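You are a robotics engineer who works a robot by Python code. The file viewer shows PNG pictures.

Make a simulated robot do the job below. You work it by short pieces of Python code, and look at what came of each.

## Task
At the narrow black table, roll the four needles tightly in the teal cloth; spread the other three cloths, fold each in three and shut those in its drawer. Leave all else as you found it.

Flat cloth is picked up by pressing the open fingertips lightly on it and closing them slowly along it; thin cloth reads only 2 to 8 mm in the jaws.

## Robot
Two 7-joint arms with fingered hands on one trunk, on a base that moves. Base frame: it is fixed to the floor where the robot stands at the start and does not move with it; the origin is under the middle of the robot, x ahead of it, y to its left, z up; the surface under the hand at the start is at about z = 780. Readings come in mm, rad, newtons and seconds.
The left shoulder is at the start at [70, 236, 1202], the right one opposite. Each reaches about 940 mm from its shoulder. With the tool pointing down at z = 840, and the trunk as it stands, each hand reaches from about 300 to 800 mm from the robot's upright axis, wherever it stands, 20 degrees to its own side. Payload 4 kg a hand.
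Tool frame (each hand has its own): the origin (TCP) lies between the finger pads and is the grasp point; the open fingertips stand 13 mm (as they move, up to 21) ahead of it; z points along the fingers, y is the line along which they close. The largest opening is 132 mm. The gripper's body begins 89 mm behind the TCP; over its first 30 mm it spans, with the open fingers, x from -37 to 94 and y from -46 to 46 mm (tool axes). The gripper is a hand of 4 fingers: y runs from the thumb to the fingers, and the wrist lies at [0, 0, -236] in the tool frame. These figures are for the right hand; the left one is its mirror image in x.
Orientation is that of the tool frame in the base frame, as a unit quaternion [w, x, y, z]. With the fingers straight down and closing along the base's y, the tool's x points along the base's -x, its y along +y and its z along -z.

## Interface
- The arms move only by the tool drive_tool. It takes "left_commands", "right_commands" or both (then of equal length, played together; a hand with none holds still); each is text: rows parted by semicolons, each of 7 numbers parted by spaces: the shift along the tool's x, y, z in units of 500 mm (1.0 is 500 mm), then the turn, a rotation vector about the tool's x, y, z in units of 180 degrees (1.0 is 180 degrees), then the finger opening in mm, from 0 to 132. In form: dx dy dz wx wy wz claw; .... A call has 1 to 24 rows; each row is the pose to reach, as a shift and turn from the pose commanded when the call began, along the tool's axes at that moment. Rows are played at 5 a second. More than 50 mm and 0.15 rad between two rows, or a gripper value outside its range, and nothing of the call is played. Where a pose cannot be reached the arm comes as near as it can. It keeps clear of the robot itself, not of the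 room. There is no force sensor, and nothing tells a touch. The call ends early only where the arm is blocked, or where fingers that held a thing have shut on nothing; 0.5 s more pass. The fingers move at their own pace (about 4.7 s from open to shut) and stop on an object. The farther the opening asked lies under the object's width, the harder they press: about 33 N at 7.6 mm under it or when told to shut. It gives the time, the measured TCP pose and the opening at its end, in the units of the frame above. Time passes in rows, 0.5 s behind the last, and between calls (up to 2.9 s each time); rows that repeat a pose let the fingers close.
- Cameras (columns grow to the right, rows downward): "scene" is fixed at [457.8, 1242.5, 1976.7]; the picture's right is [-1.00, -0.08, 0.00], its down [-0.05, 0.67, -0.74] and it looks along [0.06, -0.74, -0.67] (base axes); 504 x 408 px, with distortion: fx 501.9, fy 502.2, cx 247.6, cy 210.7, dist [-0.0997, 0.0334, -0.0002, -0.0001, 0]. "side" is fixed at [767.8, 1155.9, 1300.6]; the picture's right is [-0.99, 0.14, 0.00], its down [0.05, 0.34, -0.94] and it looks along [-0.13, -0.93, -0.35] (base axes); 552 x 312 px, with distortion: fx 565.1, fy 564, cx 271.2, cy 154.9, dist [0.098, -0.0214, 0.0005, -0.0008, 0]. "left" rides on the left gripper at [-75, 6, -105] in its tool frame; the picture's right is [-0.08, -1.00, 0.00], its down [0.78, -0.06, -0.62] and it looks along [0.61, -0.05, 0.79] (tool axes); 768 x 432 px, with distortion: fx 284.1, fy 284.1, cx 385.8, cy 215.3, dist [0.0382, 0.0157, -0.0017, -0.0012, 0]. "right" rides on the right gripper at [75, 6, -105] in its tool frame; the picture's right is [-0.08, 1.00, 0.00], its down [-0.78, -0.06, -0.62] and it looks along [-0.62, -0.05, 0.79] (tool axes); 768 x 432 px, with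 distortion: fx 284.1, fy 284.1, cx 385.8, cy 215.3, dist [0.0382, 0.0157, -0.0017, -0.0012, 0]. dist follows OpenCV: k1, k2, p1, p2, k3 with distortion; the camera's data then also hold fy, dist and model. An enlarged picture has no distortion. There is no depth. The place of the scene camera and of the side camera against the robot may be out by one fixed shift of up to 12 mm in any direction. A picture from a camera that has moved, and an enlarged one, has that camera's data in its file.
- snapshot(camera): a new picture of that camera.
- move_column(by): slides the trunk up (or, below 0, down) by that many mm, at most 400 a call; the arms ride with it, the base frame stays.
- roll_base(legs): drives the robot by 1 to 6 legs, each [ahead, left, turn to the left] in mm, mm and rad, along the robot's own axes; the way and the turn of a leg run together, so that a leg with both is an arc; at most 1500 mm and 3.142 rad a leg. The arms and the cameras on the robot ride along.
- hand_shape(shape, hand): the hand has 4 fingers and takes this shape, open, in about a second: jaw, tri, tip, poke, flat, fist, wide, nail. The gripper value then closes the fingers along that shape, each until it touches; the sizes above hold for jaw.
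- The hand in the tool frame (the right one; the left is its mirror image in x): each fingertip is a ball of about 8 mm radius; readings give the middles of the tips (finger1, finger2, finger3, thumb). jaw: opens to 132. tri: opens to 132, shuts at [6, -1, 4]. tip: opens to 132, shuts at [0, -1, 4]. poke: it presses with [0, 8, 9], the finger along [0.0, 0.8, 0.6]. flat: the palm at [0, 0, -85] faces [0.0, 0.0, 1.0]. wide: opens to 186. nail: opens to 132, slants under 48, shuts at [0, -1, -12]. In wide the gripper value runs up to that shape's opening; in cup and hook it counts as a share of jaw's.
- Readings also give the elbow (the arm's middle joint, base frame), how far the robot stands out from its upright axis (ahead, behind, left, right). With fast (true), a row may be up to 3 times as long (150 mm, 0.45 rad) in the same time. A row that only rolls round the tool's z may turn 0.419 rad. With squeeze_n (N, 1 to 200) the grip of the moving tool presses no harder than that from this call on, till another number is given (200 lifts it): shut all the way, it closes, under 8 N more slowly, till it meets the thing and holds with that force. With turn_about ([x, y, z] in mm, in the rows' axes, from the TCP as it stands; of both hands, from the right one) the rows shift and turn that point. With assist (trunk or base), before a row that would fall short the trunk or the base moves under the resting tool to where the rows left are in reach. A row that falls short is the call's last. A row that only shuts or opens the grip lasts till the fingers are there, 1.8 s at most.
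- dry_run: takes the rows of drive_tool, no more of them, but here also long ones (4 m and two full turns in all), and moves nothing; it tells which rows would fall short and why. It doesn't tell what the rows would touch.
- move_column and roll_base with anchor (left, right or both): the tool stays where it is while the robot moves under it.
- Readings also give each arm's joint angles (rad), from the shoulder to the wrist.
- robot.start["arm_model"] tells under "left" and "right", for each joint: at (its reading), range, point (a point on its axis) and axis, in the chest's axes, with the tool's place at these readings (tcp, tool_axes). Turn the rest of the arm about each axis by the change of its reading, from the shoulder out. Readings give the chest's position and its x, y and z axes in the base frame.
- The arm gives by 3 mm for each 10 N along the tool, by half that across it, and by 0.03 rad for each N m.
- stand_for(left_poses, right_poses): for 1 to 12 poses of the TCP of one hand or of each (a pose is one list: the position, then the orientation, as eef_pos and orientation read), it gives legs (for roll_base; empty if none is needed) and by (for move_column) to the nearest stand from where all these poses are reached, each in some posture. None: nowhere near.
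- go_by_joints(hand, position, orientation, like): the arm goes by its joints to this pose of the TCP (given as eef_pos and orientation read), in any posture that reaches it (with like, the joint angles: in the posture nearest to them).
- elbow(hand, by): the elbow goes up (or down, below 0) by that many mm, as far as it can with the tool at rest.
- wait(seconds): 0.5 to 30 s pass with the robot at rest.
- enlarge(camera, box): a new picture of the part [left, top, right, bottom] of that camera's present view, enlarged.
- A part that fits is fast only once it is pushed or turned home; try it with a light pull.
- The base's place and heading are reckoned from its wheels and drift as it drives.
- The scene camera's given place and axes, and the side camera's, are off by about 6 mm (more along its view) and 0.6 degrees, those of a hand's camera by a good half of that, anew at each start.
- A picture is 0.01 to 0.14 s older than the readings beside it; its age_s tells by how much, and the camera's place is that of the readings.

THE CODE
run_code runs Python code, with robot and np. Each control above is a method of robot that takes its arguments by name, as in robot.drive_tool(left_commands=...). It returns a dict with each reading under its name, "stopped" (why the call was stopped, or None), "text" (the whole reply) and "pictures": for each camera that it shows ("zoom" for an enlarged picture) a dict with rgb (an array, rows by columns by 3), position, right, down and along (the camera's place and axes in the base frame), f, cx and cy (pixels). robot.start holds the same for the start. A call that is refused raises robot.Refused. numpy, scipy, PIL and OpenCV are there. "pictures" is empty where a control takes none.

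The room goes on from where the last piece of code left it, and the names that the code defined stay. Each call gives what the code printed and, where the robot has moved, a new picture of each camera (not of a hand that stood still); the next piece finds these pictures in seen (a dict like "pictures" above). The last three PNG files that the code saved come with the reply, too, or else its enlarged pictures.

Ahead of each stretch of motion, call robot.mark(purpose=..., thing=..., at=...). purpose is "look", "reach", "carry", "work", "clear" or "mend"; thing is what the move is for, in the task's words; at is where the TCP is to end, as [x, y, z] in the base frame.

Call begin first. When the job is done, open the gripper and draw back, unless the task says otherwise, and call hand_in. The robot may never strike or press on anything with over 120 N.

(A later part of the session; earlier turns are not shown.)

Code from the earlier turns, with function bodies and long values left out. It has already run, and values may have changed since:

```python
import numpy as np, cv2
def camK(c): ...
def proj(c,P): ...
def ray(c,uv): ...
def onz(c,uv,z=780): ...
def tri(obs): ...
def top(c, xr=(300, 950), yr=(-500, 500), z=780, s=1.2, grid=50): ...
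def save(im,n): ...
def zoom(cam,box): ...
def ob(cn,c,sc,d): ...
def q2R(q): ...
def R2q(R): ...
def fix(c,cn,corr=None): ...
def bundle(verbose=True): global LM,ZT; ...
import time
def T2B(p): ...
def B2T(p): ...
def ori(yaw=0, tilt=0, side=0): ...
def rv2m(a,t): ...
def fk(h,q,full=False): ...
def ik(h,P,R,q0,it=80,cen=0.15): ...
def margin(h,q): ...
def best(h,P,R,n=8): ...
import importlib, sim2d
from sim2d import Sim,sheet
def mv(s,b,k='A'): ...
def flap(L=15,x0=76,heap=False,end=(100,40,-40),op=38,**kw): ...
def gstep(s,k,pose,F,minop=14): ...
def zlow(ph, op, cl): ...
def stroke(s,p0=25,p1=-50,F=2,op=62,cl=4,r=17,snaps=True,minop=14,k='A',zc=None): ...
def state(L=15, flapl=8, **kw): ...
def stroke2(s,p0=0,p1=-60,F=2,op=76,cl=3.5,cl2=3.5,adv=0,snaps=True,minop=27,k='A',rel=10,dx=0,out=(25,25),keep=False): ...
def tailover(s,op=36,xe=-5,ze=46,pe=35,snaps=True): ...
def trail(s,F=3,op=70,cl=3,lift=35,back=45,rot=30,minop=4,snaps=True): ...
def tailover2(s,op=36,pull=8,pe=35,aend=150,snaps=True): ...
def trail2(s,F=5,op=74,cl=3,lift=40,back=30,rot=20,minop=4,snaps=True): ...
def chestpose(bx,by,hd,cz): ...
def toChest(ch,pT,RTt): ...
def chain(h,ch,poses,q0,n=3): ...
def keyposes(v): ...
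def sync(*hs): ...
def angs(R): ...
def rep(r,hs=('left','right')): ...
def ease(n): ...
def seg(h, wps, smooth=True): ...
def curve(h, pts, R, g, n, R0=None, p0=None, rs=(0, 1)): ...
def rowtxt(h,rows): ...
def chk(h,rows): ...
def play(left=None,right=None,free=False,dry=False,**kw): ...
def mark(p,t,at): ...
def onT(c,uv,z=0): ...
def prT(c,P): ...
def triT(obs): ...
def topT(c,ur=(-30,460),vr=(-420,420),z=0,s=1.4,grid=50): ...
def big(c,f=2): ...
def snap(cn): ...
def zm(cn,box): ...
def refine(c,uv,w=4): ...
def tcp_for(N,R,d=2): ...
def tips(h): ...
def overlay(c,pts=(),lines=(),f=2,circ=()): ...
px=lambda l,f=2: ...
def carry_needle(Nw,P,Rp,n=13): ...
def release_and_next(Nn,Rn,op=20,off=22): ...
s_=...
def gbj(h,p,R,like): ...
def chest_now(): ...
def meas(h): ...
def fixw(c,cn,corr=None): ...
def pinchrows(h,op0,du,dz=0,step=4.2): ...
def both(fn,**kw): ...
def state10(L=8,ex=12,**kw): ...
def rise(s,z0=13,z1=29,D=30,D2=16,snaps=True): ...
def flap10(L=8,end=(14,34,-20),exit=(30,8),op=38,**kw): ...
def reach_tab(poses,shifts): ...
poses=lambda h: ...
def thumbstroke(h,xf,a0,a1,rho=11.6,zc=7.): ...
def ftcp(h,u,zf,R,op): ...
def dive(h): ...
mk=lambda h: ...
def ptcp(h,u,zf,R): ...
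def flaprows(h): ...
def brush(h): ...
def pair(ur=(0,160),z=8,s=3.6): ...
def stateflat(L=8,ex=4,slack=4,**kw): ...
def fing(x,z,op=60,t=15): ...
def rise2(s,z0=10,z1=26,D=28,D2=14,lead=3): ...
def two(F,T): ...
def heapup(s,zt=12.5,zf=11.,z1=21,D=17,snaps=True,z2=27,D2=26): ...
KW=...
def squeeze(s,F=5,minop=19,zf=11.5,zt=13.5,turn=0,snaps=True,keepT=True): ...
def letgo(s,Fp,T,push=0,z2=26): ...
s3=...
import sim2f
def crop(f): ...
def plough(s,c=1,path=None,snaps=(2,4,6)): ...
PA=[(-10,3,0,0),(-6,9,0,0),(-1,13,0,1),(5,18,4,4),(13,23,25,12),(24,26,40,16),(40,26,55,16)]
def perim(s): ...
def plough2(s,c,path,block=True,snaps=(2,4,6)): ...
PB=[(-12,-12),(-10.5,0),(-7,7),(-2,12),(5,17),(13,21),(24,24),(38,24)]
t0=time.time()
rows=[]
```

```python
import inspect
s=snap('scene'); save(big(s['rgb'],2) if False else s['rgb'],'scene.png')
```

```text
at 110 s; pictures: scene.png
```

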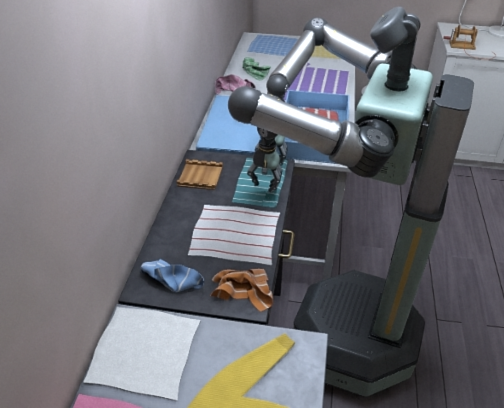

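```python
save(pair((0,220),8,3.2),'pair.png')
z=zm('side',[255,105,345,175]); save(z['rgb'],'side.png')
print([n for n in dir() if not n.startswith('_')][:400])
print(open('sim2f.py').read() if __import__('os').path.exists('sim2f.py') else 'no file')
```

```text
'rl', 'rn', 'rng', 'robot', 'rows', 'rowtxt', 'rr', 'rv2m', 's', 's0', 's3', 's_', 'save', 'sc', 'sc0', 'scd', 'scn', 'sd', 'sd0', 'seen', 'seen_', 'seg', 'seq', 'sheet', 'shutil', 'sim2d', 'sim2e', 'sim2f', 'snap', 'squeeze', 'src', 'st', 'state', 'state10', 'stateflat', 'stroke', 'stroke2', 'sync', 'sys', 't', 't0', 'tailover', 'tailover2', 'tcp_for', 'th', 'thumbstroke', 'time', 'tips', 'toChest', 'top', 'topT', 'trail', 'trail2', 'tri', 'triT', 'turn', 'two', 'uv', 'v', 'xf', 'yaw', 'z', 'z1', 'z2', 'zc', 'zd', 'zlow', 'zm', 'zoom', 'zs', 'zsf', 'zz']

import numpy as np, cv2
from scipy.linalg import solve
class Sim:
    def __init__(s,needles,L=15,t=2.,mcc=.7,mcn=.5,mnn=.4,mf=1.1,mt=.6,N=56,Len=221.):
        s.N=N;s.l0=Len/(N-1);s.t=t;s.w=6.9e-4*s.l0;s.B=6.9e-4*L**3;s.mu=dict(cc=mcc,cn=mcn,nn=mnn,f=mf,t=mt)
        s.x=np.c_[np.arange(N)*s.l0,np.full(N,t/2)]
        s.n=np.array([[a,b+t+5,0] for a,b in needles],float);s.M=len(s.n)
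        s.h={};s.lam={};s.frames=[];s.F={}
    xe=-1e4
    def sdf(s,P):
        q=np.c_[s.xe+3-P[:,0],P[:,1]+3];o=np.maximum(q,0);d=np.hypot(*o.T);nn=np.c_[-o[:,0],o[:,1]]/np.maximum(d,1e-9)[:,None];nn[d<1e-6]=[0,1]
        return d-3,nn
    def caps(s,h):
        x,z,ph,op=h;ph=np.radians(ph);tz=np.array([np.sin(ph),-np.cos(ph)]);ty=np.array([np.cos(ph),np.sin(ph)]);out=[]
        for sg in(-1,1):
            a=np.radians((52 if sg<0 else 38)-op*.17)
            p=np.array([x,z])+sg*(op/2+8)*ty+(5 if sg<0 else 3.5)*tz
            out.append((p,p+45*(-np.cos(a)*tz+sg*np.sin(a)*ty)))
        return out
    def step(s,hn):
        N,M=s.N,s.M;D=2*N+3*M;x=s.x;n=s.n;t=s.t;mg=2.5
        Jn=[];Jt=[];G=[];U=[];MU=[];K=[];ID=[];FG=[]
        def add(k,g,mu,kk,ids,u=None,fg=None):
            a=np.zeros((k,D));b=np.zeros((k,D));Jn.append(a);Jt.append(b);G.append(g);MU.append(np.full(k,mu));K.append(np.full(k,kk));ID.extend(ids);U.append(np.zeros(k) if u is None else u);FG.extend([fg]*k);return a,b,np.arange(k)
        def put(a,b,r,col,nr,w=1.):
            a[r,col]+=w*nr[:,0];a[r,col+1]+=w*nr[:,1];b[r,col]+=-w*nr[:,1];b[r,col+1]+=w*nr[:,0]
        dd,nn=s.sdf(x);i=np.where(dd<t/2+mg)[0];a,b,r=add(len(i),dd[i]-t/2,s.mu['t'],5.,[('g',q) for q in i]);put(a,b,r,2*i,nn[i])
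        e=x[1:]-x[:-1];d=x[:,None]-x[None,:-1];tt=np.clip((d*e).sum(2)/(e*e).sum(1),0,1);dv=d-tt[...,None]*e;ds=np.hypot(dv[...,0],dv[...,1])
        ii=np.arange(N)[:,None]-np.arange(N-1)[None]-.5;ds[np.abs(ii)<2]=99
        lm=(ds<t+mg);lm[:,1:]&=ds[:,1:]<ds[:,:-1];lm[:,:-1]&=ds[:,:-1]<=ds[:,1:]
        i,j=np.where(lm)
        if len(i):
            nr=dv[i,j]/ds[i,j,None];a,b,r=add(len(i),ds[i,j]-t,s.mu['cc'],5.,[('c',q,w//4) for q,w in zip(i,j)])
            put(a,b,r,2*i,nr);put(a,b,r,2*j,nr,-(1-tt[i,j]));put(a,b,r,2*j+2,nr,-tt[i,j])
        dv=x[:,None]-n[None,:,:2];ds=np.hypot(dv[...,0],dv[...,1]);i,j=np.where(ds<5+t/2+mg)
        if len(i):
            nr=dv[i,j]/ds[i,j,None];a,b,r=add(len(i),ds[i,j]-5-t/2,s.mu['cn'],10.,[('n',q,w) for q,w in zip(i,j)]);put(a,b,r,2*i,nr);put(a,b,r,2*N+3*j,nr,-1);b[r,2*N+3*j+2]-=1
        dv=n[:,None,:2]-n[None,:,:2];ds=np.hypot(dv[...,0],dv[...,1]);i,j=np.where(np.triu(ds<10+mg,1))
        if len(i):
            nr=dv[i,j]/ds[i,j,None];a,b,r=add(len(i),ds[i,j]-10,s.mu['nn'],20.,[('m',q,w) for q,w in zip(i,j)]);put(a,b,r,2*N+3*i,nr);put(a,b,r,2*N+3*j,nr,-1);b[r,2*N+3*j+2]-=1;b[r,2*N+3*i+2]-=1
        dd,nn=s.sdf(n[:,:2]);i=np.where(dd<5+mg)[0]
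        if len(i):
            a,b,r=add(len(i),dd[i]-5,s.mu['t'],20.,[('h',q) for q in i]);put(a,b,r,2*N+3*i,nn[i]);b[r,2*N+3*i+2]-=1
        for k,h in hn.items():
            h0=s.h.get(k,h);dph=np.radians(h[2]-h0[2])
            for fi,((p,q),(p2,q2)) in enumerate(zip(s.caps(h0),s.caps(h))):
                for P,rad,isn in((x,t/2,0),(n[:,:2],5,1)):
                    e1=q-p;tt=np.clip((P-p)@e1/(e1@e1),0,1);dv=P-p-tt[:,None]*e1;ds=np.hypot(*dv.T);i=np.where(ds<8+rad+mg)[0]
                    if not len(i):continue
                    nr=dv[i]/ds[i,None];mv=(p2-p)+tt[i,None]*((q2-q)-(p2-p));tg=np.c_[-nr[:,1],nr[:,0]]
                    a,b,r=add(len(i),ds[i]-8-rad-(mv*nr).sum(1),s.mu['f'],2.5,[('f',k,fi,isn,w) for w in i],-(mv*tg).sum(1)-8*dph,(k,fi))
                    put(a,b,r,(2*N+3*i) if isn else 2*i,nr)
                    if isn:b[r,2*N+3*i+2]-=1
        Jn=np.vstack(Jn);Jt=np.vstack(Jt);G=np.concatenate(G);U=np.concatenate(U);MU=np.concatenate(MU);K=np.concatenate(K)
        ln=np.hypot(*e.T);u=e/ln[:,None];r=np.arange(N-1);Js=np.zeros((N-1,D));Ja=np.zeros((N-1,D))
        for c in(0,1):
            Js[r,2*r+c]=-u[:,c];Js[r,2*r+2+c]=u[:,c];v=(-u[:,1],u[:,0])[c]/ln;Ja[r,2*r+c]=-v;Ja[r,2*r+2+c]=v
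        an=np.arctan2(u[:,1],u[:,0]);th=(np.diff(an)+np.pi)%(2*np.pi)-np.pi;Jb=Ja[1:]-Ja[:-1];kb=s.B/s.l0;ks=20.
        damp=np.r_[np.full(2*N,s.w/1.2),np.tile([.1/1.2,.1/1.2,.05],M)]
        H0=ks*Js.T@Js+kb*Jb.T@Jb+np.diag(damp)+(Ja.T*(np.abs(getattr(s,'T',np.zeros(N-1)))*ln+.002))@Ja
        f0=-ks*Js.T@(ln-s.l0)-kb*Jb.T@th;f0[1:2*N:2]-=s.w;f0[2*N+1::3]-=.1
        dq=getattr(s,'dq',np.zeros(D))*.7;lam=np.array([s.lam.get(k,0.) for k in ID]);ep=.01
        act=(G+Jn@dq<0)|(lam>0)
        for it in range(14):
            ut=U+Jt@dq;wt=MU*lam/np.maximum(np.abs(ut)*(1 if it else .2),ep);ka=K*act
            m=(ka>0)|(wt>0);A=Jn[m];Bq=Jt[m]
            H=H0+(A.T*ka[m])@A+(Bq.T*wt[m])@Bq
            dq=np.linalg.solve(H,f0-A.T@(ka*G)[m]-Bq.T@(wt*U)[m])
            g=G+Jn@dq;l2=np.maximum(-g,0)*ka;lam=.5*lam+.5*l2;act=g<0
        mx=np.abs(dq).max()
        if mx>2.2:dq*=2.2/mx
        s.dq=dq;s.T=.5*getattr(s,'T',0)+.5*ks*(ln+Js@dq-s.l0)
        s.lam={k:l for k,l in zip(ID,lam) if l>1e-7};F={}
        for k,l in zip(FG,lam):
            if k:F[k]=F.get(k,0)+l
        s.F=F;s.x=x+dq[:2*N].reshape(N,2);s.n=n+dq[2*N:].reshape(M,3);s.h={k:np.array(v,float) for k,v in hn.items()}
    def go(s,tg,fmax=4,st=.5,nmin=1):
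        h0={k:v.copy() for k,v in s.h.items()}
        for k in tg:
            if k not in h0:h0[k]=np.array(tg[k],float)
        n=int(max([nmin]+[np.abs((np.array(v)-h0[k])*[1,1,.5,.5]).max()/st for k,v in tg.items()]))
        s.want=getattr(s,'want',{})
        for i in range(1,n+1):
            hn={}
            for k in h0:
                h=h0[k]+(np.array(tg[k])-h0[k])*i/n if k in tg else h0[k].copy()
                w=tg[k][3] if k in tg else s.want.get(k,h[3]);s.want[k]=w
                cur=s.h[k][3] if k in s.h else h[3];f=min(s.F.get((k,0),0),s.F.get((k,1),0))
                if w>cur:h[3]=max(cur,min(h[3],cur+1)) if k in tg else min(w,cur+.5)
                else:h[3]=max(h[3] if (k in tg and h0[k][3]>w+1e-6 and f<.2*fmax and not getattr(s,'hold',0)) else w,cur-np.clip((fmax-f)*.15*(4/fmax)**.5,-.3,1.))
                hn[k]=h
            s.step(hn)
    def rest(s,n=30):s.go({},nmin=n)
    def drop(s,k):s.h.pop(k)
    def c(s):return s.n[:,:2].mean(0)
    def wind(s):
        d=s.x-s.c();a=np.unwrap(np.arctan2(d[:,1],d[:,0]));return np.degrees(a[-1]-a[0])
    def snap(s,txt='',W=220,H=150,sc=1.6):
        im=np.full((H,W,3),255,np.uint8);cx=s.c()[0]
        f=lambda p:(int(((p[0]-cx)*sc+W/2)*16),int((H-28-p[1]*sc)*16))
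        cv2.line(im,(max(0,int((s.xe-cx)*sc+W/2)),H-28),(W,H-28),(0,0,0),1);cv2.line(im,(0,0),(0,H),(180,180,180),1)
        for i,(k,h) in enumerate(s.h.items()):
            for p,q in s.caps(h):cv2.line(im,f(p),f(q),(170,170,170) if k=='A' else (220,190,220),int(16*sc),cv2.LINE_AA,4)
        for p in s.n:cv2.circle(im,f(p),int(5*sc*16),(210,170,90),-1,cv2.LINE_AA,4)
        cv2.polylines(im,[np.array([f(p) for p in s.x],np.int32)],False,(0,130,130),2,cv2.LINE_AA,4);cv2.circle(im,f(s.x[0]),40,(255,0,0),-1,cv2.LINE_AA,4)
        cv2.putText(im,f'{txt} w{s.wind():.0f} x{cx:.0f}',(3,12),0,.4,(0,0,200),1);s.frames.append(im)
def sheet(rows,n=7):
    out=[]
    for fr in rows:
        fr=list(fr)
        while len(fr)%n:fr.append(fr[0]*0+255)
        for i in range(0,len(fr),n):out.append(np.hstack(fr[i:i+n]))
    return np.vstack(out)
at 110 s; pictures: pair.png, side.png
```

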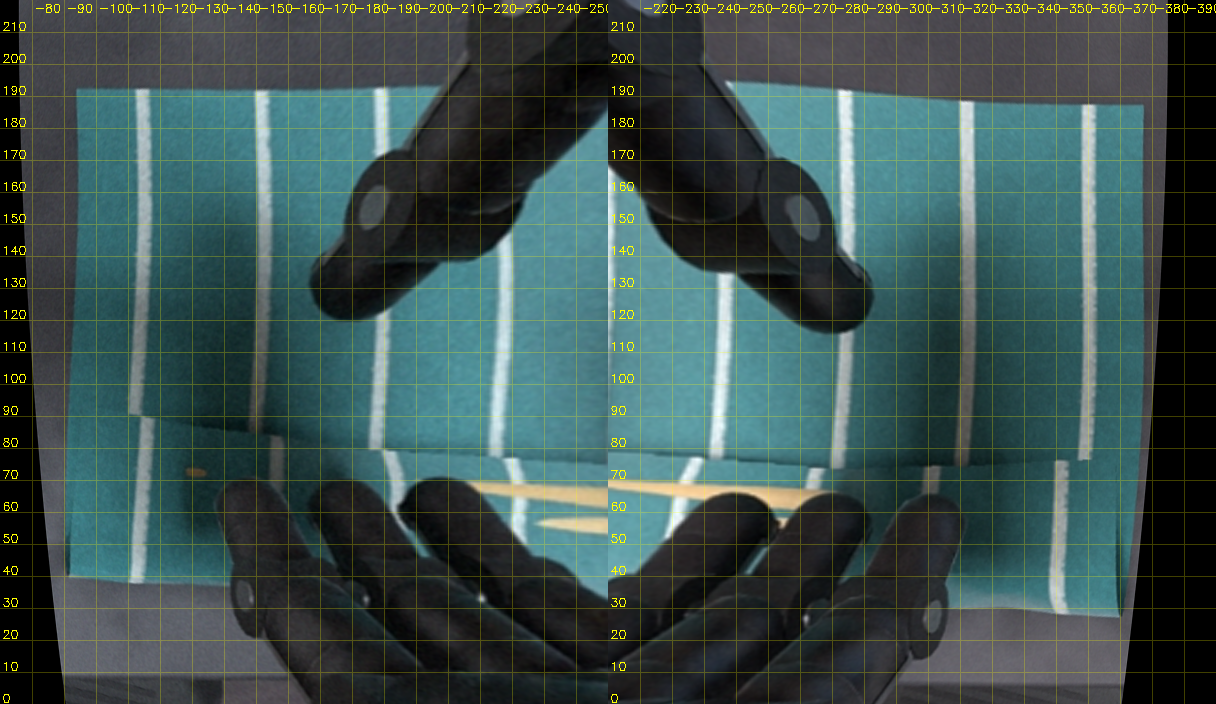

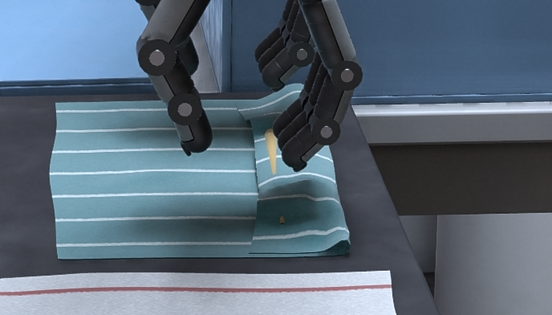

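```python
z=zm('side',[285,128,335,166]); save(big(z['rgb'],2) if z['rgb'].shape[1]<600 else z['rgb'],'side.png')
z=zm('scene',[225,150,295,215]); save(big(z['rgb'],2),'sc.png')
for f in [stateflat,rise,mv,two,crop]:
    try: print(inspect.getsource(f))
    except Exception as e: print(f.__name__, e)
print(KW)
```

```text
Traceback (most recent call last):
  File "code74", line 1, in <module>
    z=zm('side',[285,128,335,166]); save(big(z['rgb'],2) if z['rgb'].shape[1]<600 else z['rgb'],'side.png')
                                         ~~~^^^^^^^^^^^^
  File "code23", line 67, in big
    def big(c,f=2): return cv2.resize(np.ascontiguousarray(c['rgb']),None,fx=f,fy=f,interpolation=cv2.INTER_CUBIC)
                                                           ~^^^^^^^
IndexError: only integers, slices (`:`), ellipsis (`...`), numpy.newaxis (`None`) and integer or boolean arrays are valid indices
at 110 s; pictures: 154_zoom.png
```

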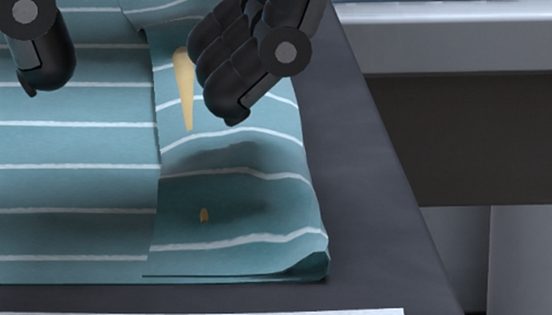

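```python
z=zm('scene',[225,150,295,215]); save(big(z,2),'sc.png')
cl=snap('left');cr=snap('right');save(np.vstack([cl['rgb'],cr['rgb']]),'hands.png')
print(KW)
```

```text
[(7, {'mcn': 0.8, 'mnn': 0.5, 'mcc': 0.7, 't': 1.6}), (9, {'mcn': 0.5, 'mnn': 0.4, 'mcc': 0.45, 'mf': 0.9, 't': 1.6}), (6, {'mcn': 0.6, 'mnn': 0.5, 'mcc': 0.9, 'mf': 1.0, 't': 1.3})]
at 110 s; pictures: sc.png, hands.png
```

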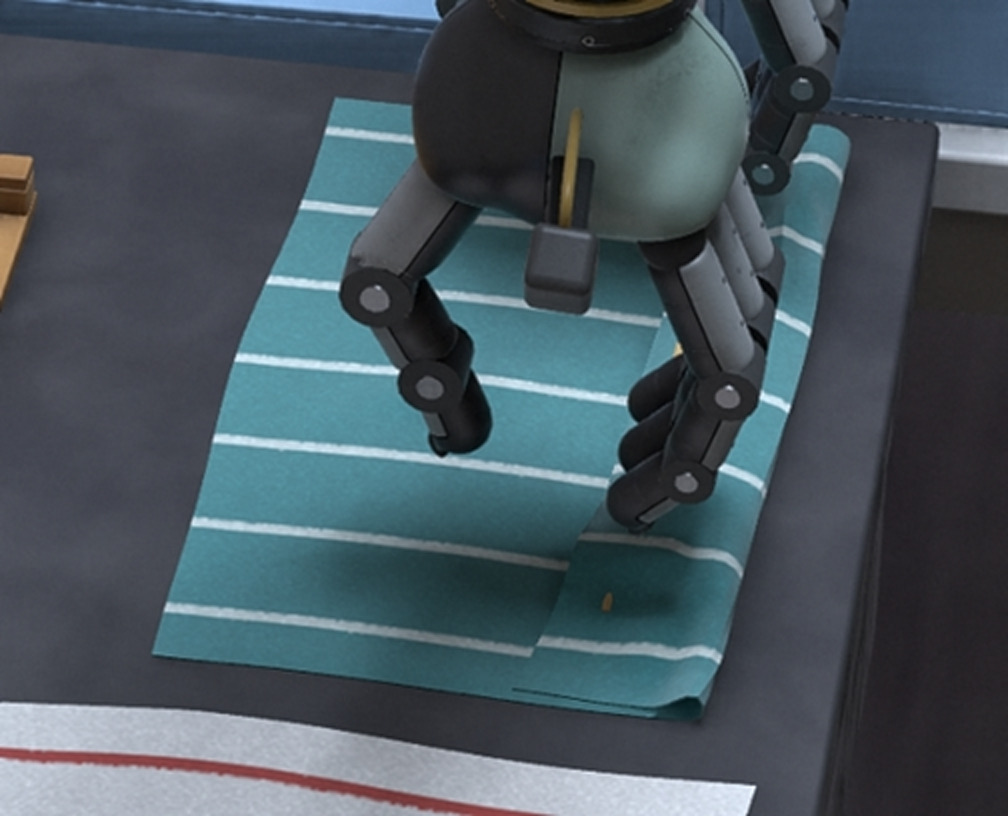

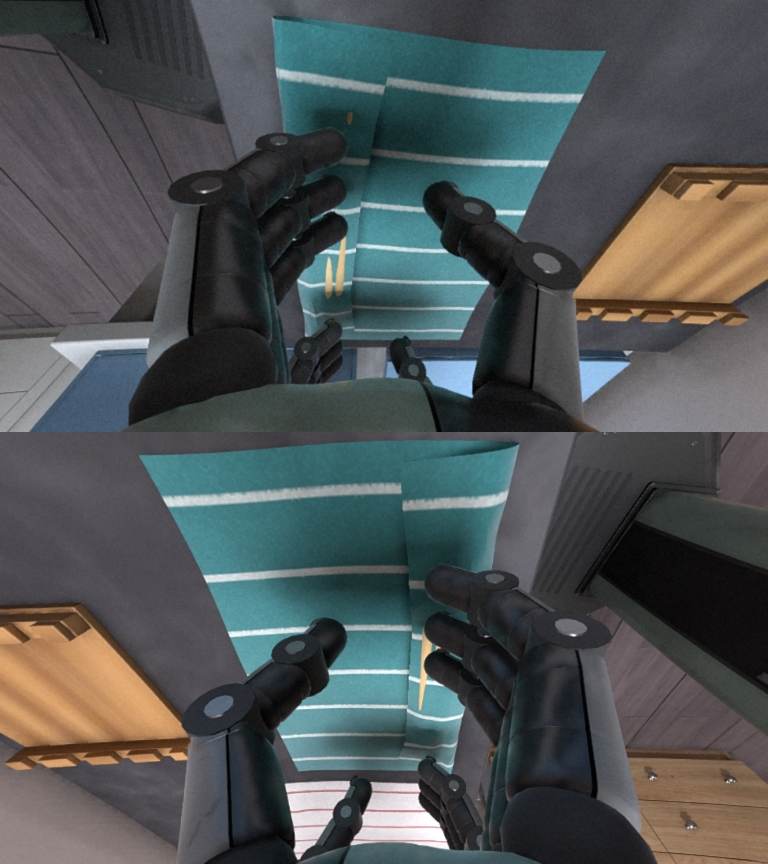

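```python
import copy,time
S0=[stateflat(L,**kw) for L,kw in KW]
def gather(s,Fp,Tp,snaps=(1,)):
    s.h['A']=np.array(two(np.array(Fp[0])+[0,20],np.array(Tp[0])+[0,20]),float);Fm=0
    for i,(F,T) in enumerate(zip(Fp,Tp)):
        mv(s,two(F,T));Fm=max(Fm,s.F.get(('A',0),0))
        if i>0:s.snap('F%.0f'%Fm);Fm=0
    F,T=np.array(Fp[-1]),np.array(Tp[-1]);mv(s,two(F+[-4,6],T+[4,6]));mv(s,two(F+[-4,25],T+[4,25]));s.drop('A');s.rest(40);s.snap('free')
rows=[];t0=time.time()
for s0 in S0:
    x0=s0.n[0,0];x3=s0.n[3,0];print(s0.n[:,:2].round(1).tolist())
    s=copy.deepcopy(s0);s.frames=[]
    gather(s,[(x0-22,12),(x0-13.3,12),(x0-12,15),(x0-9,19),(x0-4,23),(x0+3,25),(x0+7,25)],[(x3+16,14.5)]+[(x3+12,14.5)]*6);rows.append([crop(f) for f in s.frames])
    s=copy.deepcopy(s0);s.frames=[]
    gather(s,[(x0-22,12),(x0-13.3,12),(x0-12,14),(x0-10.5,17),(x0-8,20),(x0-5,22),(x0-2,23)],[(x3+20,14.5),(x3+12,14.5),(x3+11,16),(x3+9.5,18),(x3+7,21),(x3+4,23),(x3+1,24)]);rows.append([crop(f) for f in s.frames])
save(sheet(rows,7),'sim.png');print(time.time()-t0)
```

```text
[[-1.1, 6.2], [10.0, 6.5], [20.0, 6.5], [30.2, 6.4]]
[[-1.2, 6.2], [10.3, 6.4], [20.3, 6.5], [31.0, 6.2]]
[[-0.7, 5.9], [9.9, 6.2], [19.9, 6.1], [30.1, 6.2]]
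3.573343515396118
at 110 s; pictures: sim.png
```

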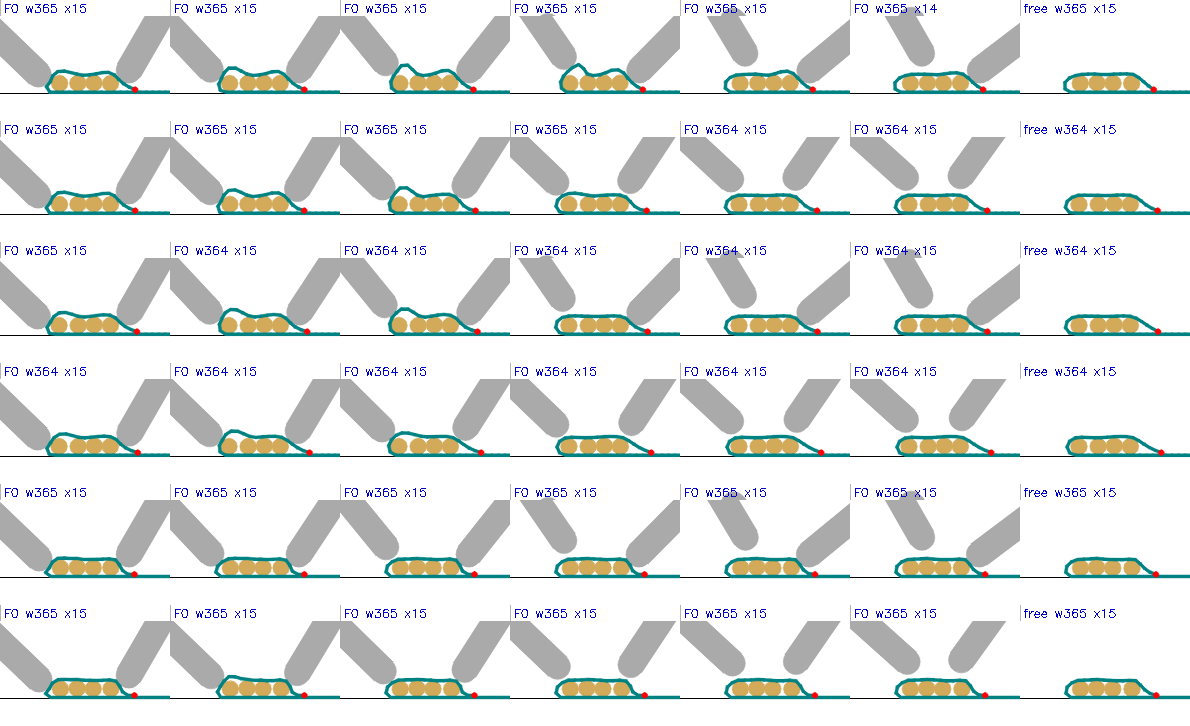

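```python
def gather2(s,dz=8,dph=0,dx=0,fmax=4,ph0=None,zf=12,zt=14,opn=0,n=4):
    x0=s.n[0,0];x3=s.n[3,0]
    h=np.array(two((x0-18,zf),(x3+17,zt)));s.h['A']=h+[0,20,0,0];mv(s,h)
    s.hold=1;s.go({'A':[h[0],h[1],h[2],opn]},fmax=fmax,nmin=40);s.snap('F%.0f o%.0f'%(s.F.get(('A',0),0),s.h['A'][3]))
    for k in range(1,n+1):
        s.go({'A':[h[0]+dx*k/n,h[1]+dz*k/n,h[2]+dph*k/n,opn]},fmax=fmax,nmin=16);s.snap('F%.0f o%.0f'%(s.F.get(('A',0),0),s.h['A'][3]))
    hh=s.h['A'].copy();mv(s,hh+[0,0,0,14]);s.snap('open');mv(s,hh+[0,25,0,14]);s.drop('A');s.rest(40);s.snap('free')
rows=[]
for s0 in S0:
    for kw in(dict(dz=9),dict(dz=5,dph=-24,dx=5)):
        s=copy.deepcopy(s0);s.frames=[];gather2(s,**kw);rows.append([crop(f) for f in s.frames])
save(sheet(rows,7),'sim.png')
```

```text
at 110 s; pictures: sim.png
```

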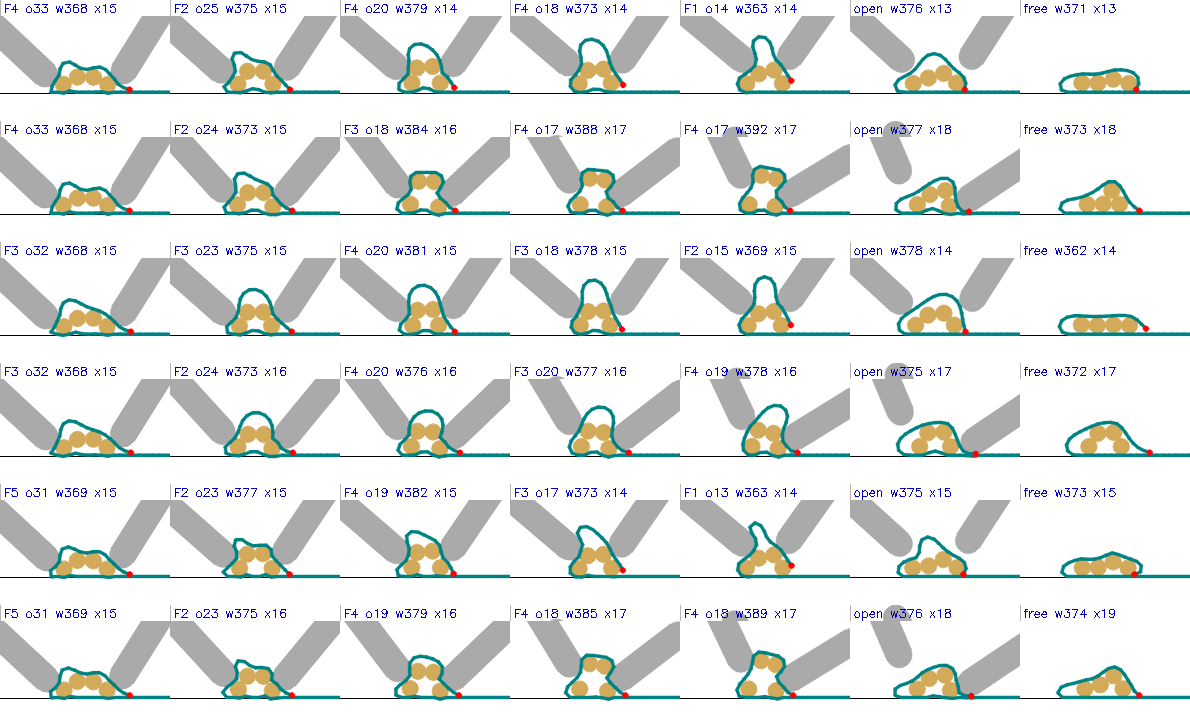

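```python
import os;print(os.cpu_count())
def ft(h):
    x,z,ph,op=h;ph=np.radians(ph);tz=np.array([np.sin(ph),-np.cos(ph)]);ty=np.array([np.cos(ph),np.sin(ph)]);c=np.array([x,z])
    return c-(op/2+8)*ty+5*tz,c+(op/2+8)*ty+3.5*tz
def gather3(s,opn=22,F1=(4,21),T1=(2,14.5),F2=(16,27),F3=(30,27),Tg=46,Tz=(17,24),fmax=4,zf=12,zt=14.5):
    x0=s.n[:,0].min();x3=s.n[:,0].max()
    h=np.array(two((x0-18,zf),(x3+17,zt)));s.h['A']=h+[0,20,0,0];mv(s,h)
    s.hold=1;s.go({'A':[h[0],h[1],h[2],opn]},fmax=fmax,nmin=60);s.snap('F%.0f o%.0f'%(s.F.get(('A',0),0),s.h['A'][3]))
    F,T=ft(s.h['A'])
    mv(s,two((F[0]+F1[0],F1[1]),(T[0]+T1[0],T1[1])));s.snap('F%.0f'%s.F.get(('A',0),0))
    mv(s,two((F[0]+F2[0],F2[1]),(F[0]+F2[0]+Tg-8,Tz[0])));s.snap('F%.0f'%s.F.get(('A',0),0))
    mv(s,two((F[0]+F3[0],F3[1]),(F[0]+F3[0]+Tg-6,Tz[1])));s.snap('F%.0f'%s.F.get(('A',0),0))
    mv(s,two((F[0]+F3[0]+14,F3[1]),(F[0]+F3[0]+14+Tg,Tz[1]+8)));s.snap('F%.0f'%s.F.get(('A',0),0))
    hh=s.h['A'].copy();mv(s,hh+[0,25,0,0]);s.drop('A');s.rest(40);s.snap('free')
rows=[]
for s0 in S0:
    for kw in(dict(),dict(F1=(5,20),F2=(15,25),F3=(28,25))):
        s=copy.deepcopy(s0);s.frames=[];gather3(s,**kw);rows.append([crop(f) for f in s.frames])
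save(sheet(rows,6),'sim.png')
```

```text
2
at 110 s; pictures: sim.png
```

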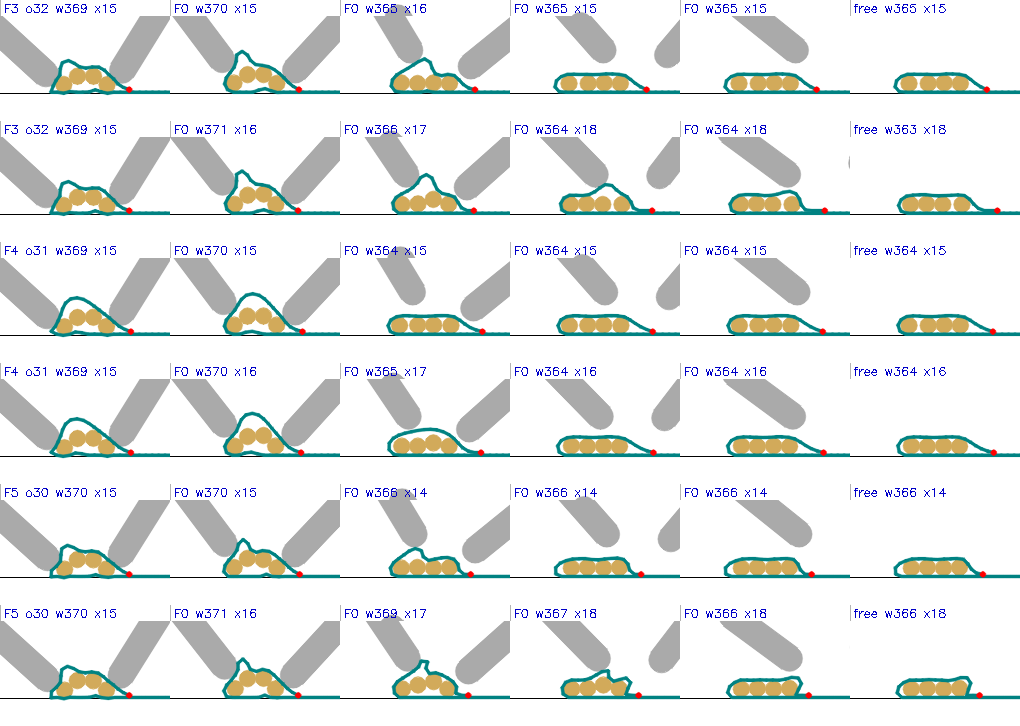

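```python
import pickle,subprocess,sys
src='''
import os
os.environ['OMP_NUM_THREADS']='1';os.environ['OPENBLAS_NUM_THREADS']='1'
import numpy as np,copy,pickle,sys,time
from sim2f import Sim
from scipy.spatial import ConvexHull
def ft(h):
    x,z,ph,op=h;ph=np.radians(ph);tz=np.array([np.sin(ph),-np.cos(ph)]);ty=np.array([np.cos(ph),np.sin(ph)]);c=np.array([x,z])
    return c-(op/2+8)*ty+5*tz,c+(op/2+8)*ty+3.5*tz
def drive(s,tg,fmax,k='A',st=.6,nmin=8):
    # tg=(x,z,tilt,opening asked); the grip is force-limited
    a=s.h[k].copy();tg=np.array(tg,float);w0=getattr(s,'w0',a[3])
    n=int(max(nmin,(np.abs(tg[:3]-a[:3])*[1,1,.5]).max()/st,abs(tg[3]-w0)/1.0))
    for i in range(1,n+1):
        h=a+(tg-a)*i/n;w=w0+(tg[3]-w0)*i/n;cur=s.h[k][3];f=min(s.F.get((k,0),0),s.F.get((k,1),0))
        h[3]=max(w,cur-np.clip((fmax-f)*.2,-.4,1.))
        s.step({**s.h,k:h});s.Fm=max(getattr(s,'Fm',0),s.F.get((k,0),0),s.F.get((k,1),0))
    s.w0=tg[3]
def low(x,z,ph,op,opa):
    F,T=ft((x,z,ph,max(op,opa)));return (x,z+max(0,12-F[1],14-T[1]),ph,op)
def hull(s):
    P=s.n[:,:2]+np.random.RandomState(0).randn(4,2)*1e-3;return ConvexHull(P).area
def stroke1(s,p,off=(0,0),snap=False,fmax=5):
    cx=s.n[:,0].mean()+off[0];s.Fm=0;s.w0=52
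    h=np.array(low(cx,0,p[0],52,52))+[0,off[1],0,0];s.h['A']=h+[0,12,0,0];drive(s,h,fmax,st=1)
    h=np.array(low(cx,0,p[0],34,34))+[0,off[1],0,0];drive(s,h,fmax)
    x=cx
    for q in np.reshape(p[1:],(-1,4)):
        x+=q[0];ph=np.clip(q[2],-32,30);op=np.clip(q[3],10,60)
        drive(s,np.array(low(x,q[1],ph,op,20))+[0,off[1],0,0],fmax,nmin=14)
        if snap:s.snap('F%.0f o%.0f'%(s.Fm,s.h['A'][3]))
    hh=s.h['A'].copy();drive(s,hh+[0,18,0,8],fmax,st=1.2);s.drop('A');s.rest(25)
    if snap:s.snap('free')
def info(s):
    cx=s.n[:,0].mean();tail=s.x[-1,0]-cx;rear=s.n[:,0].min()-s.x[:,0].min()-6
    return hull(s),tail,rear,s.wind()
def ev(a):
    p,seed=a;rs=np.random.RandomState(seed);sc=[]
    for s0 in S0:
        s=copy.deepcopy(s0);t0=info(s)[1]
        try: stroke1(s,p,rs.uniform(-1,1,2)*[1.5,.7])
        except Exception: sc.append(-99);continue
        H,t,r,w=info(s)
        sc.append(-min(H,66)+.35*min(t0-t,40)-.6*max(r-2,0)-.6*max(s.Fm-10,0)-.1*max(340-w,0)-.5*max(s.x[:,1].max()-30,0))
    return np.mean(sc)*.7+.3*np.min(sc)
S0=pickle.load(open('S0.pk','rb'))
if __name__=='__main__':
    from multiprocessing import Pool
    m=np.array([3, 2,20,-6,20, 5,24,-22,17, 8,27,-26,20, 12,28,-12,34, 14,30,0,44.]);sd=np.array([5]+[3,2,7,4]+[3,2.5,7,4]+[4,3,7,5]+[5,3,9,6]+[5,3,9,6.])
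    rs=np.random.RandomState(1);log=[]
    with Pool(2) as P:
        for g in range(16):
            X=m+sd*rs.randn(32,len(m));X[0]=m;y=np.array(P.map(ev,[(x,g) for x in X]));i=np.argsort(-y)[:8];w=np.log(8.5/np.arange(1,9));w/=w.sum()
            sd=.7*sd+.3*np.sqrt(w@(X[i]-m)**2);m=w@X[i];log.append((m.copy(),X[i[0]],y[i[0]],y[0],y.mean()));pickle.dump(log,open('log1.pk','wb'))
'''
open('opt1.py','w').write(src);pickle.dump(S0,open('S0.pk','wb'))
pr=subprocess.Popen([sys.executable,'opt1.py'],stdout=open('o1.txt','w'),stderr=subprocess.STDOUT)
time.sleep(100);print(pr.poll(),open('o1.txt').read())
if os.path.exists('log1.pk'):
    for l in pickle.load(open('log1.pk','rb')):print(np.round(l[2:],1))
```

```text
Traceback (most recent call last):
  File "code79", line 57, in <module>
    open('opt1.py','w').write(src);pickle.dump(S0,open('S0.pk','wb'))
                                   ~~~~~~~~~~~^^^^^^^^^^^^^^^^^^^^^^^
_pickle.PicklingError: Can't pickle <class 'sim2f.Sim'>: it's not the same object as sim2f.Sim
at 110 s; pictures: none, as the robot has not moved
```

```python
import sim2f
for s_ in S0: s_.__class__=sim2f.Sim
pickle.dump(S0,open('S0.pk','wb'))
pr=subprocess.Popen([sys.executable,'opt1.py'],stdout=open('o1.txt','w'),stderr=subprocess.STDOUT)
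time.sleep(100);print(pr.poll(),open('o1.txt').read())
if os.path.exists('log1.pk'):
    for l in pickle.load(open('log1.pk','rb')):print(np.round(l[2:],1))
```

```text
None 
[-57.2 -57.2 -67.8]
[-53.5 -58.5 -63.7]
[-50.6 -60.3 -59.2]
at 110 s; pictures: none, as the robot has not moved
```

```python
time.sleep(110);print(pr.poll(),open('o1.txt').read())
for l in pickle.load(open('log1.pk','rb')):print(np.round(l[2:],1))
```

```text
None 
[-57.2 -57.2 -67.8]
[-53.5 -58.5 -63.7]
[-50.6 -60.3 -59.2]
[-49.  -58.6 -60.7]
[-48.1 -48.1 -58.4]
[-47.3 -47.3 -59.7]
[-48.7 -48.7 -58.4]
at 110 s; pictures: none, as the robot has not moved
```

```python
time.sleep(110);print(pr.poll(),open('o1.txt').read())
for l in pickle.load(open('log1.pk','rb')):print(np.round(l[2:],1))
```

```text
None 
[-57.2 -57.2 -67.8]
[-53.5 -58.5 -63.7]
[-50.6 -60.3 -59.2]
[-49.  -58.6 -60.7]
[-48.1 -48.1 -58.4]
[-47.3 -47.3 -59.7]
[-48.7 -48.7 -58.4]
[-46.1 -50.4 -54.4]
[-50.4 -55.9 -58.8]
[-47.1 -49.7 -54.6]
[-47.6 -49.8 -55.1]
at 110 s; pictures: none, as the robot has not moved
```

```python
time.sleep(90)
log=pickle.load(open('log1.pk','rb'))
for l in log:print(np.round(l[2:],1))
import opt1
p=log[-1][0];print(p[0].round(1),p[1:].reshape(-1,4).round(1))
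rows=[]
for s0 in S0:
    for off in((1,.5),(-1,-.5)):
        s=copy.deepcopy(s0);s.frames=[];opt1.stroke1(s,p,off,True);rows.append([crop(f) for f in s.frames]);print(np.round(opt1.info(s),1))
save(sheet(rows,6),'sim.png')
```

```text
[-57.2 -57.2 -67.8]
[-53.5 -58.5 -63.7]
[-50.6 -60.3 -59.2]
[-49.  -58.6 -60.7]
[-48.1 -48.1 -58.4]
[-47.3 -47.3 -59.7]
[-48.7 -48.7 -58.4]
[-46.1 -50.4 -54.4]
[-50.4 -55.9 -58.8]
[-47.1 -49.7 -54.6]
[-47.6 -49.8 -55.1]
[-47.2 -47.2 -52.8]
[-47.1 -47.3 -51.7]
[-47.2 -48.8 -53.4]
[-46.8 -51.2 -51.6]
2.1 [[  5.2  18.1  -7.3  18.1]
 [  9.4  19.9 -11.7  21.6]
 [  7.3  26.5 -18.5  17.5]
 [  5.1  29.  -14.8  30.8]
 [ 10.8  37.1  -0.5  54. ]]
[ 53.9 121.1   2.8 368.2]
[ 47.9 123.3   2.8 369.7]
[ 47.9 123.3   6.2 366.7]
[ 47.9 123.3   6.5 366.8]
[ 51.5 121.7   3.  372.4]
[ 47.9 123.3   2.2 372.3]
at 110 s; pictures: sim.png
```

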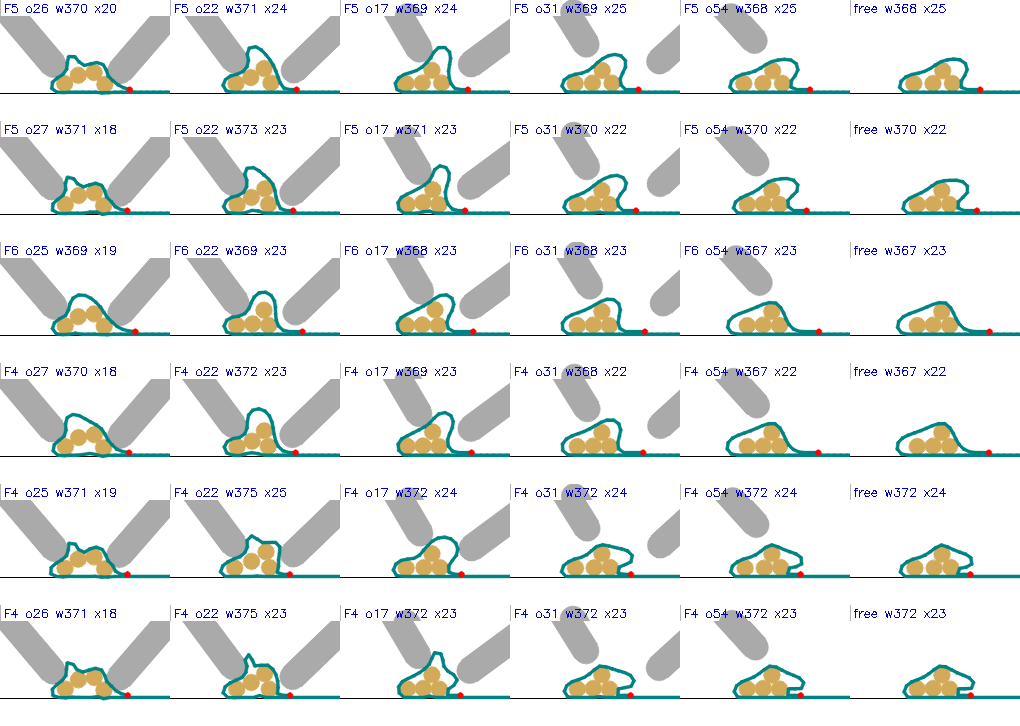

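```python
pr.kill();p1=p.copy();S1=[]
for s0 in S0:
    for off in((1,.5),(-1,-.5)):
        s=copy.deepcopy(s0);opt1.stroke1(s,p1,off);s.frames=[];S1.append(s)
pickle.dump(S1,open('S1.pk','wb'))
rows=[]
for s1 in S1:
    s=copy.deepcopy(s1);s.frames=[]
    for k in range(7):
        if opt1.info(s)[1]<0:break
        rise(s,12,25+min(k,3)*1.0,30,14,snaps=False)
    rows.append([crop(f) for f in s.frames])
save(sheet(rows,7),'sim.png')
```

```text
Traceback (most recent call last):
  File "code84", line 5, in <module>
    pickle.dump(S1,open('S1.pk','wb'))
    ~~~~~~~~~~~^^^^^^^^^^^^^^^^^^^^^^^
_pickle.PicklingError: Can't pickle <class 'sim2f.Sim'>: it's not the same object as sim2f.Sim
at 110 s; pictures: none, as the robot has not moved
```

```python
def dump(L,fn): 
    open(fn,'wb').write(pickle.dumps([s.__dict__ for s in L]))
dump(S1,'S1.pk')
rows=[]
for s1 in S1:
    s=copy.deepcopy(s1);s.frames=[]
    for k in range(7):
        if opt1.info(s)[1]<0:break
        rise(s,12,25+min(k,3)*1.0,30,14,snaps=False)
    rows.append([crop(f) for f in s.frames])
save(sheet(rows,7),'sim.png')
```

```text
at 110 s; pictures: sim.png
```

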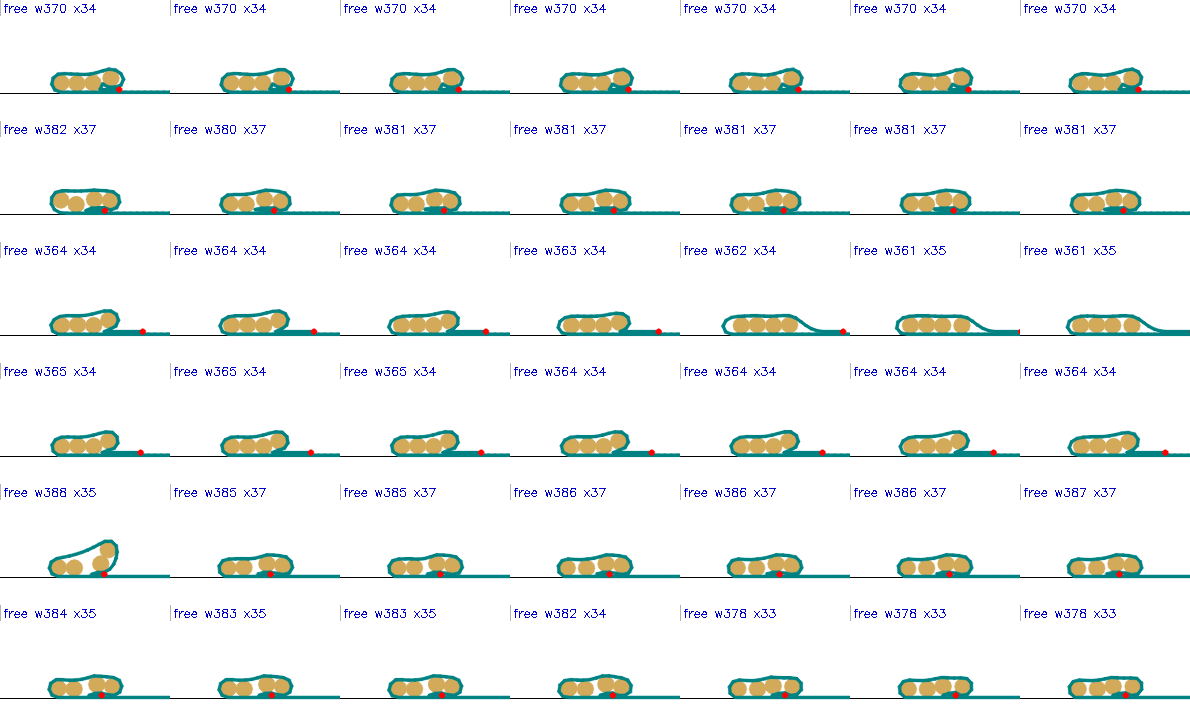

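```python
a=zm('left',[255,0,405,110]);b=zm('right',[385,0,535,110]);c=zm('side',[296,148,320,166]);d=zm('left',[290,215,410,345])
ims=[cv2.resize(np.ascontiguousarray(x['rgb']),(700,int(700*x['rgb'].shape[0]/x['rgb'].shape[1])),interpolation=cv2.INTER_CUBIC) for x in(a,b,c,d)]
H=max(i.shape[0] for i in ims);ims=[np.pad(i,((0,H-i.shape[0]),(0,0),(0,0))) for i in ims]
save(np.vstack([np.hstack(ims[:2]),np.hstack(ims[2:])]),'z.png')
```

```text
at 110 s; pictures: z.png
```

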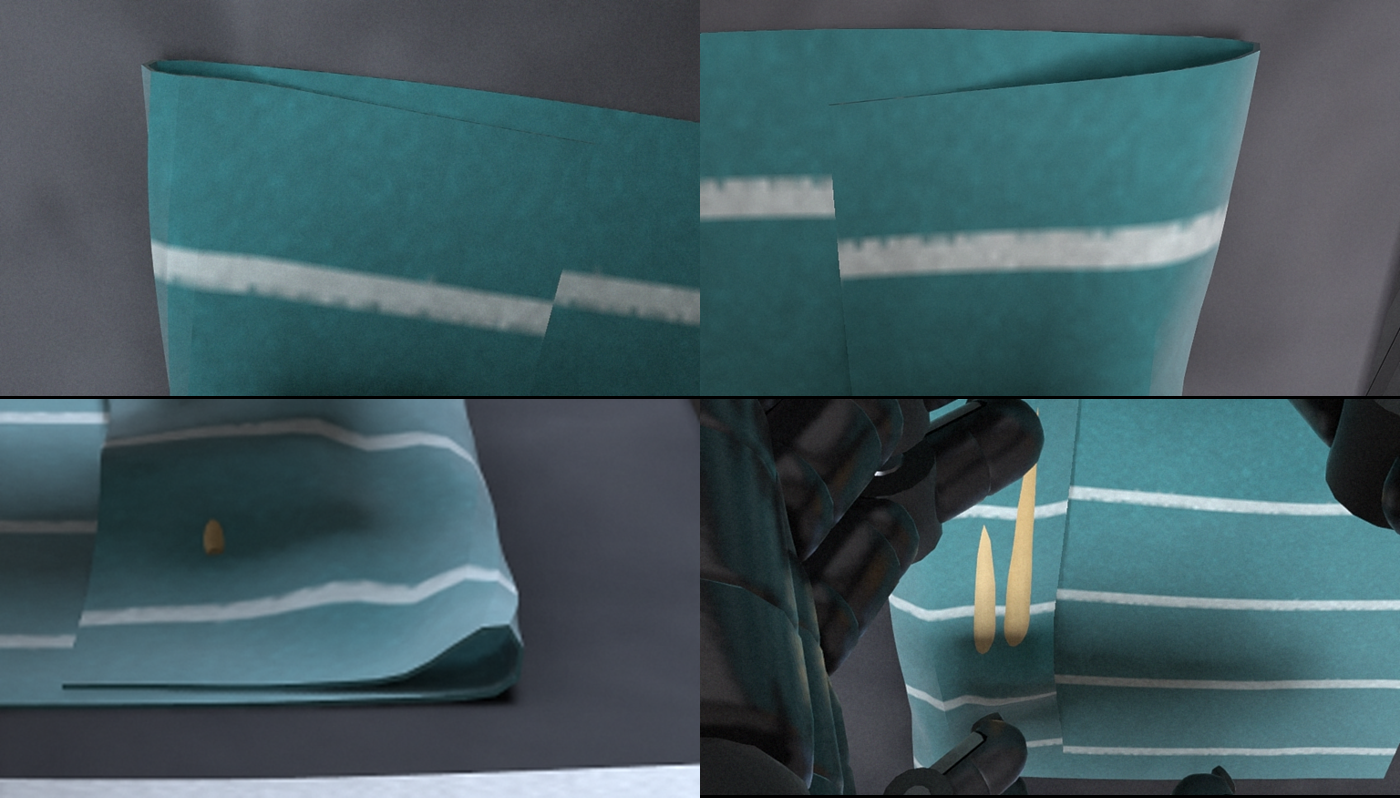

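```python
src=open('opt1.py').read()
a=src.index('def ev(');
src2=src[:a]+'''
def turning(s):
    e=np.diff(s.x[::-1],axis=0);an=np.unwrap(np.arctan2(e[:,1],e[:,0]));return -np.degrees(an[-2:].mean()-an[0])
def under(s): return s.n[:,0].max()-s.x[0,0]
def ev(a):
    p,seed=a;rs=np.random.RandomState(seed);sc=[]
    for s0 in S0:
        s=copy.deepcopy(s0);t0=info(s)[1]
        try: stroke1(s,p,rs.uniform(-1,1,2)*[1.5,.7])
        except Exception: sc.append(-99);continue
        H,t,r,w=info(s);wid=np.ptp(s.x[s.x[:,1]>4.5,0])
        sc.append(-.4*min(H,66)-.5*wid+.15*min(t0-t,35)+.12*min(turning(s),360)+.7*np.clip(under(s),-20,12)-.6*max(s.Fm-10,0)-.5*max(s.x[:,1].max()-30,0))
    return np.mean(sc)*.7+.3*np.min(sc)
S0=pickle.load(open('S0.pk','rb'))
if __name__=='__main__':
    from multiprocessing import Pool
    m=np.array([3, 0,21,0,18, 0,27,0,13, 7,27,-15,16, 12,26,-12,32, 16,26,0,46.]);sd=np.array([5]+[3,2,7,4]+[4,2.5,8,4]+[5,3,9,5]+[6,3,9,6]+[7,3,9,6.])
    rs=np.random.RandomState(2);log=[]
    with Pool(2) as P:
        for g in range(24):
            X=m+sd*rs.randn(36,len(m));X[0]=m;y=np.array(P.map(ev,[(x,g) for x in X]));i=np.argsort(-y)[:8];w=np.log(8.5/np.arange(1,9));w/=w.sum()
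            sd=.75*sd+.25*np.sqrt(w@(X[i]-m)**2);m=w@X[i];log.append((m.copy(),X[i[0]],y[i[0]],y[0],y.mean()));pickle.dump(log,open('log2.pk','wb'))
'''
open('opt2.py','w').write(src2)
import opt2
print([(round(opt2.turning(s)),round(opt2.under(s))) for s in S0+S1])
pr=subprocess.Popen([sys.executable,'opt2.py'],stdout=open('o2.txt','w'),stderr=subprocess.STDOUT)
time.sleep(200);print(pr.poll(),open('o2.txt').read())
for l in pickle.load(open('log2.pk','rb')):print(np.round(l[2:],1))
```

```text
[(212, -16), (215, -16), (206, -15), (180, -17), (180, -17), (180, -25), (180, -25), (180, -12), (180, -13)]
None 
[-19.2 -32.7 -35.1]
[ -2.8  -8.9 -28. ]
[  0.8   0.8 -25.7]
[  1.2 -18.2 -23.8]
[ -4.3 -20.2 -26.7]
at 110 s; pictures: none, as the robot has not moved
```

```python
time.sleep(280);print(pr.poll(),open('o2.txt').read())
for l in pickle.load(open('log2.pk','rb')):print(np.round(l[2:],1))
```

```text
None 
[-19.2 -32.7 -35.1]
[ -2.8  -8.9 -28. ]
[  0.8   0.8 -25.7]
[  1.2 -18.2 -23.8]
[ -4.3 -20.2 -26.7]
[  3.3  -0.1 -19.3]
[  6.2   0.  -13.1]
[  3.5 -11.  -15. ]
[ 4.9  4.6 -8. ]
[  5.9 -14.2  -8.1]
[ 6.4  2.9 -7.1]
[ 6.7 -9.7 -9.1]
at 110 s; pictures: none, as the robot has not moved
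```

```python
time.sleep(270)
log=pickle.load(open('log2.pk','rb'))
for l in log:print(np.round(l[2:],1))
p=log[-1][0];print(p[0].round(1),p[1:].reshape(-1,4).round(1))
rows=[]
for s0 in S0:
    for off in((1,.5),(-1,-.5)):
        s=copy.deepcopy(s0);s.frames=[];opt2.stroke1(s,p,off,True);rows.append([crop(f) for f in s.frames]);print(np.round(opt2.info(s),1),round(opt2.turning(s)))
save(sheet(rows,6),'sim.png')
```

```text
[-19.2 -32.7 -35.1]
[ -2.8  -8.9 -28. ]
[  0.8   0.8 -25.7]
[  1.2 -18.2 -23.8]
[ -4.3 -20.2 -26.7]
[  3.3  -0.1 -19.3]
[  6.2   0.  -13.1]
[  3.5 -11.  -15. ]
[ 4.9  4.6 -8. ]
[  5.9 -14.2  -8.1]
[ 6.4  2.9 -7.1]
[ 6.7 -9.7 -9.1]
[  5.3 -11.2 -11.1]
[ 5.9  5.8 -9.1]
[ 6.2  6.2 -4.9]
[6.4 4.6 0.5]
[ 8.3  6.2 -1.3]
[ 8.3  7.8 -2. ]
-0.1 [[ -5.9  20.5   4.6  14.9]
 [  4.6  22.3   2.3   2.8]
 [ 18.5  26.1 -20.7  10.7]
 [ 23.8  22.2 -13.8  35.5]
 [ 17.1  25.3  -8.2  32.8]]
[ 74.5 101.8  -0.3 484.5] 360
[ 79.6  98.8  -0.3 476.8] 360
[ 70.4 100.8   3.2 457.9] 339
[ 79.4  99.3  -0.3 482.8] 360
[ 73.9 103.1  -0.4 482.4] 360
[ 76.9  98.3   0.4 485.4] 360
at 110 s; pictures: sim.png
```

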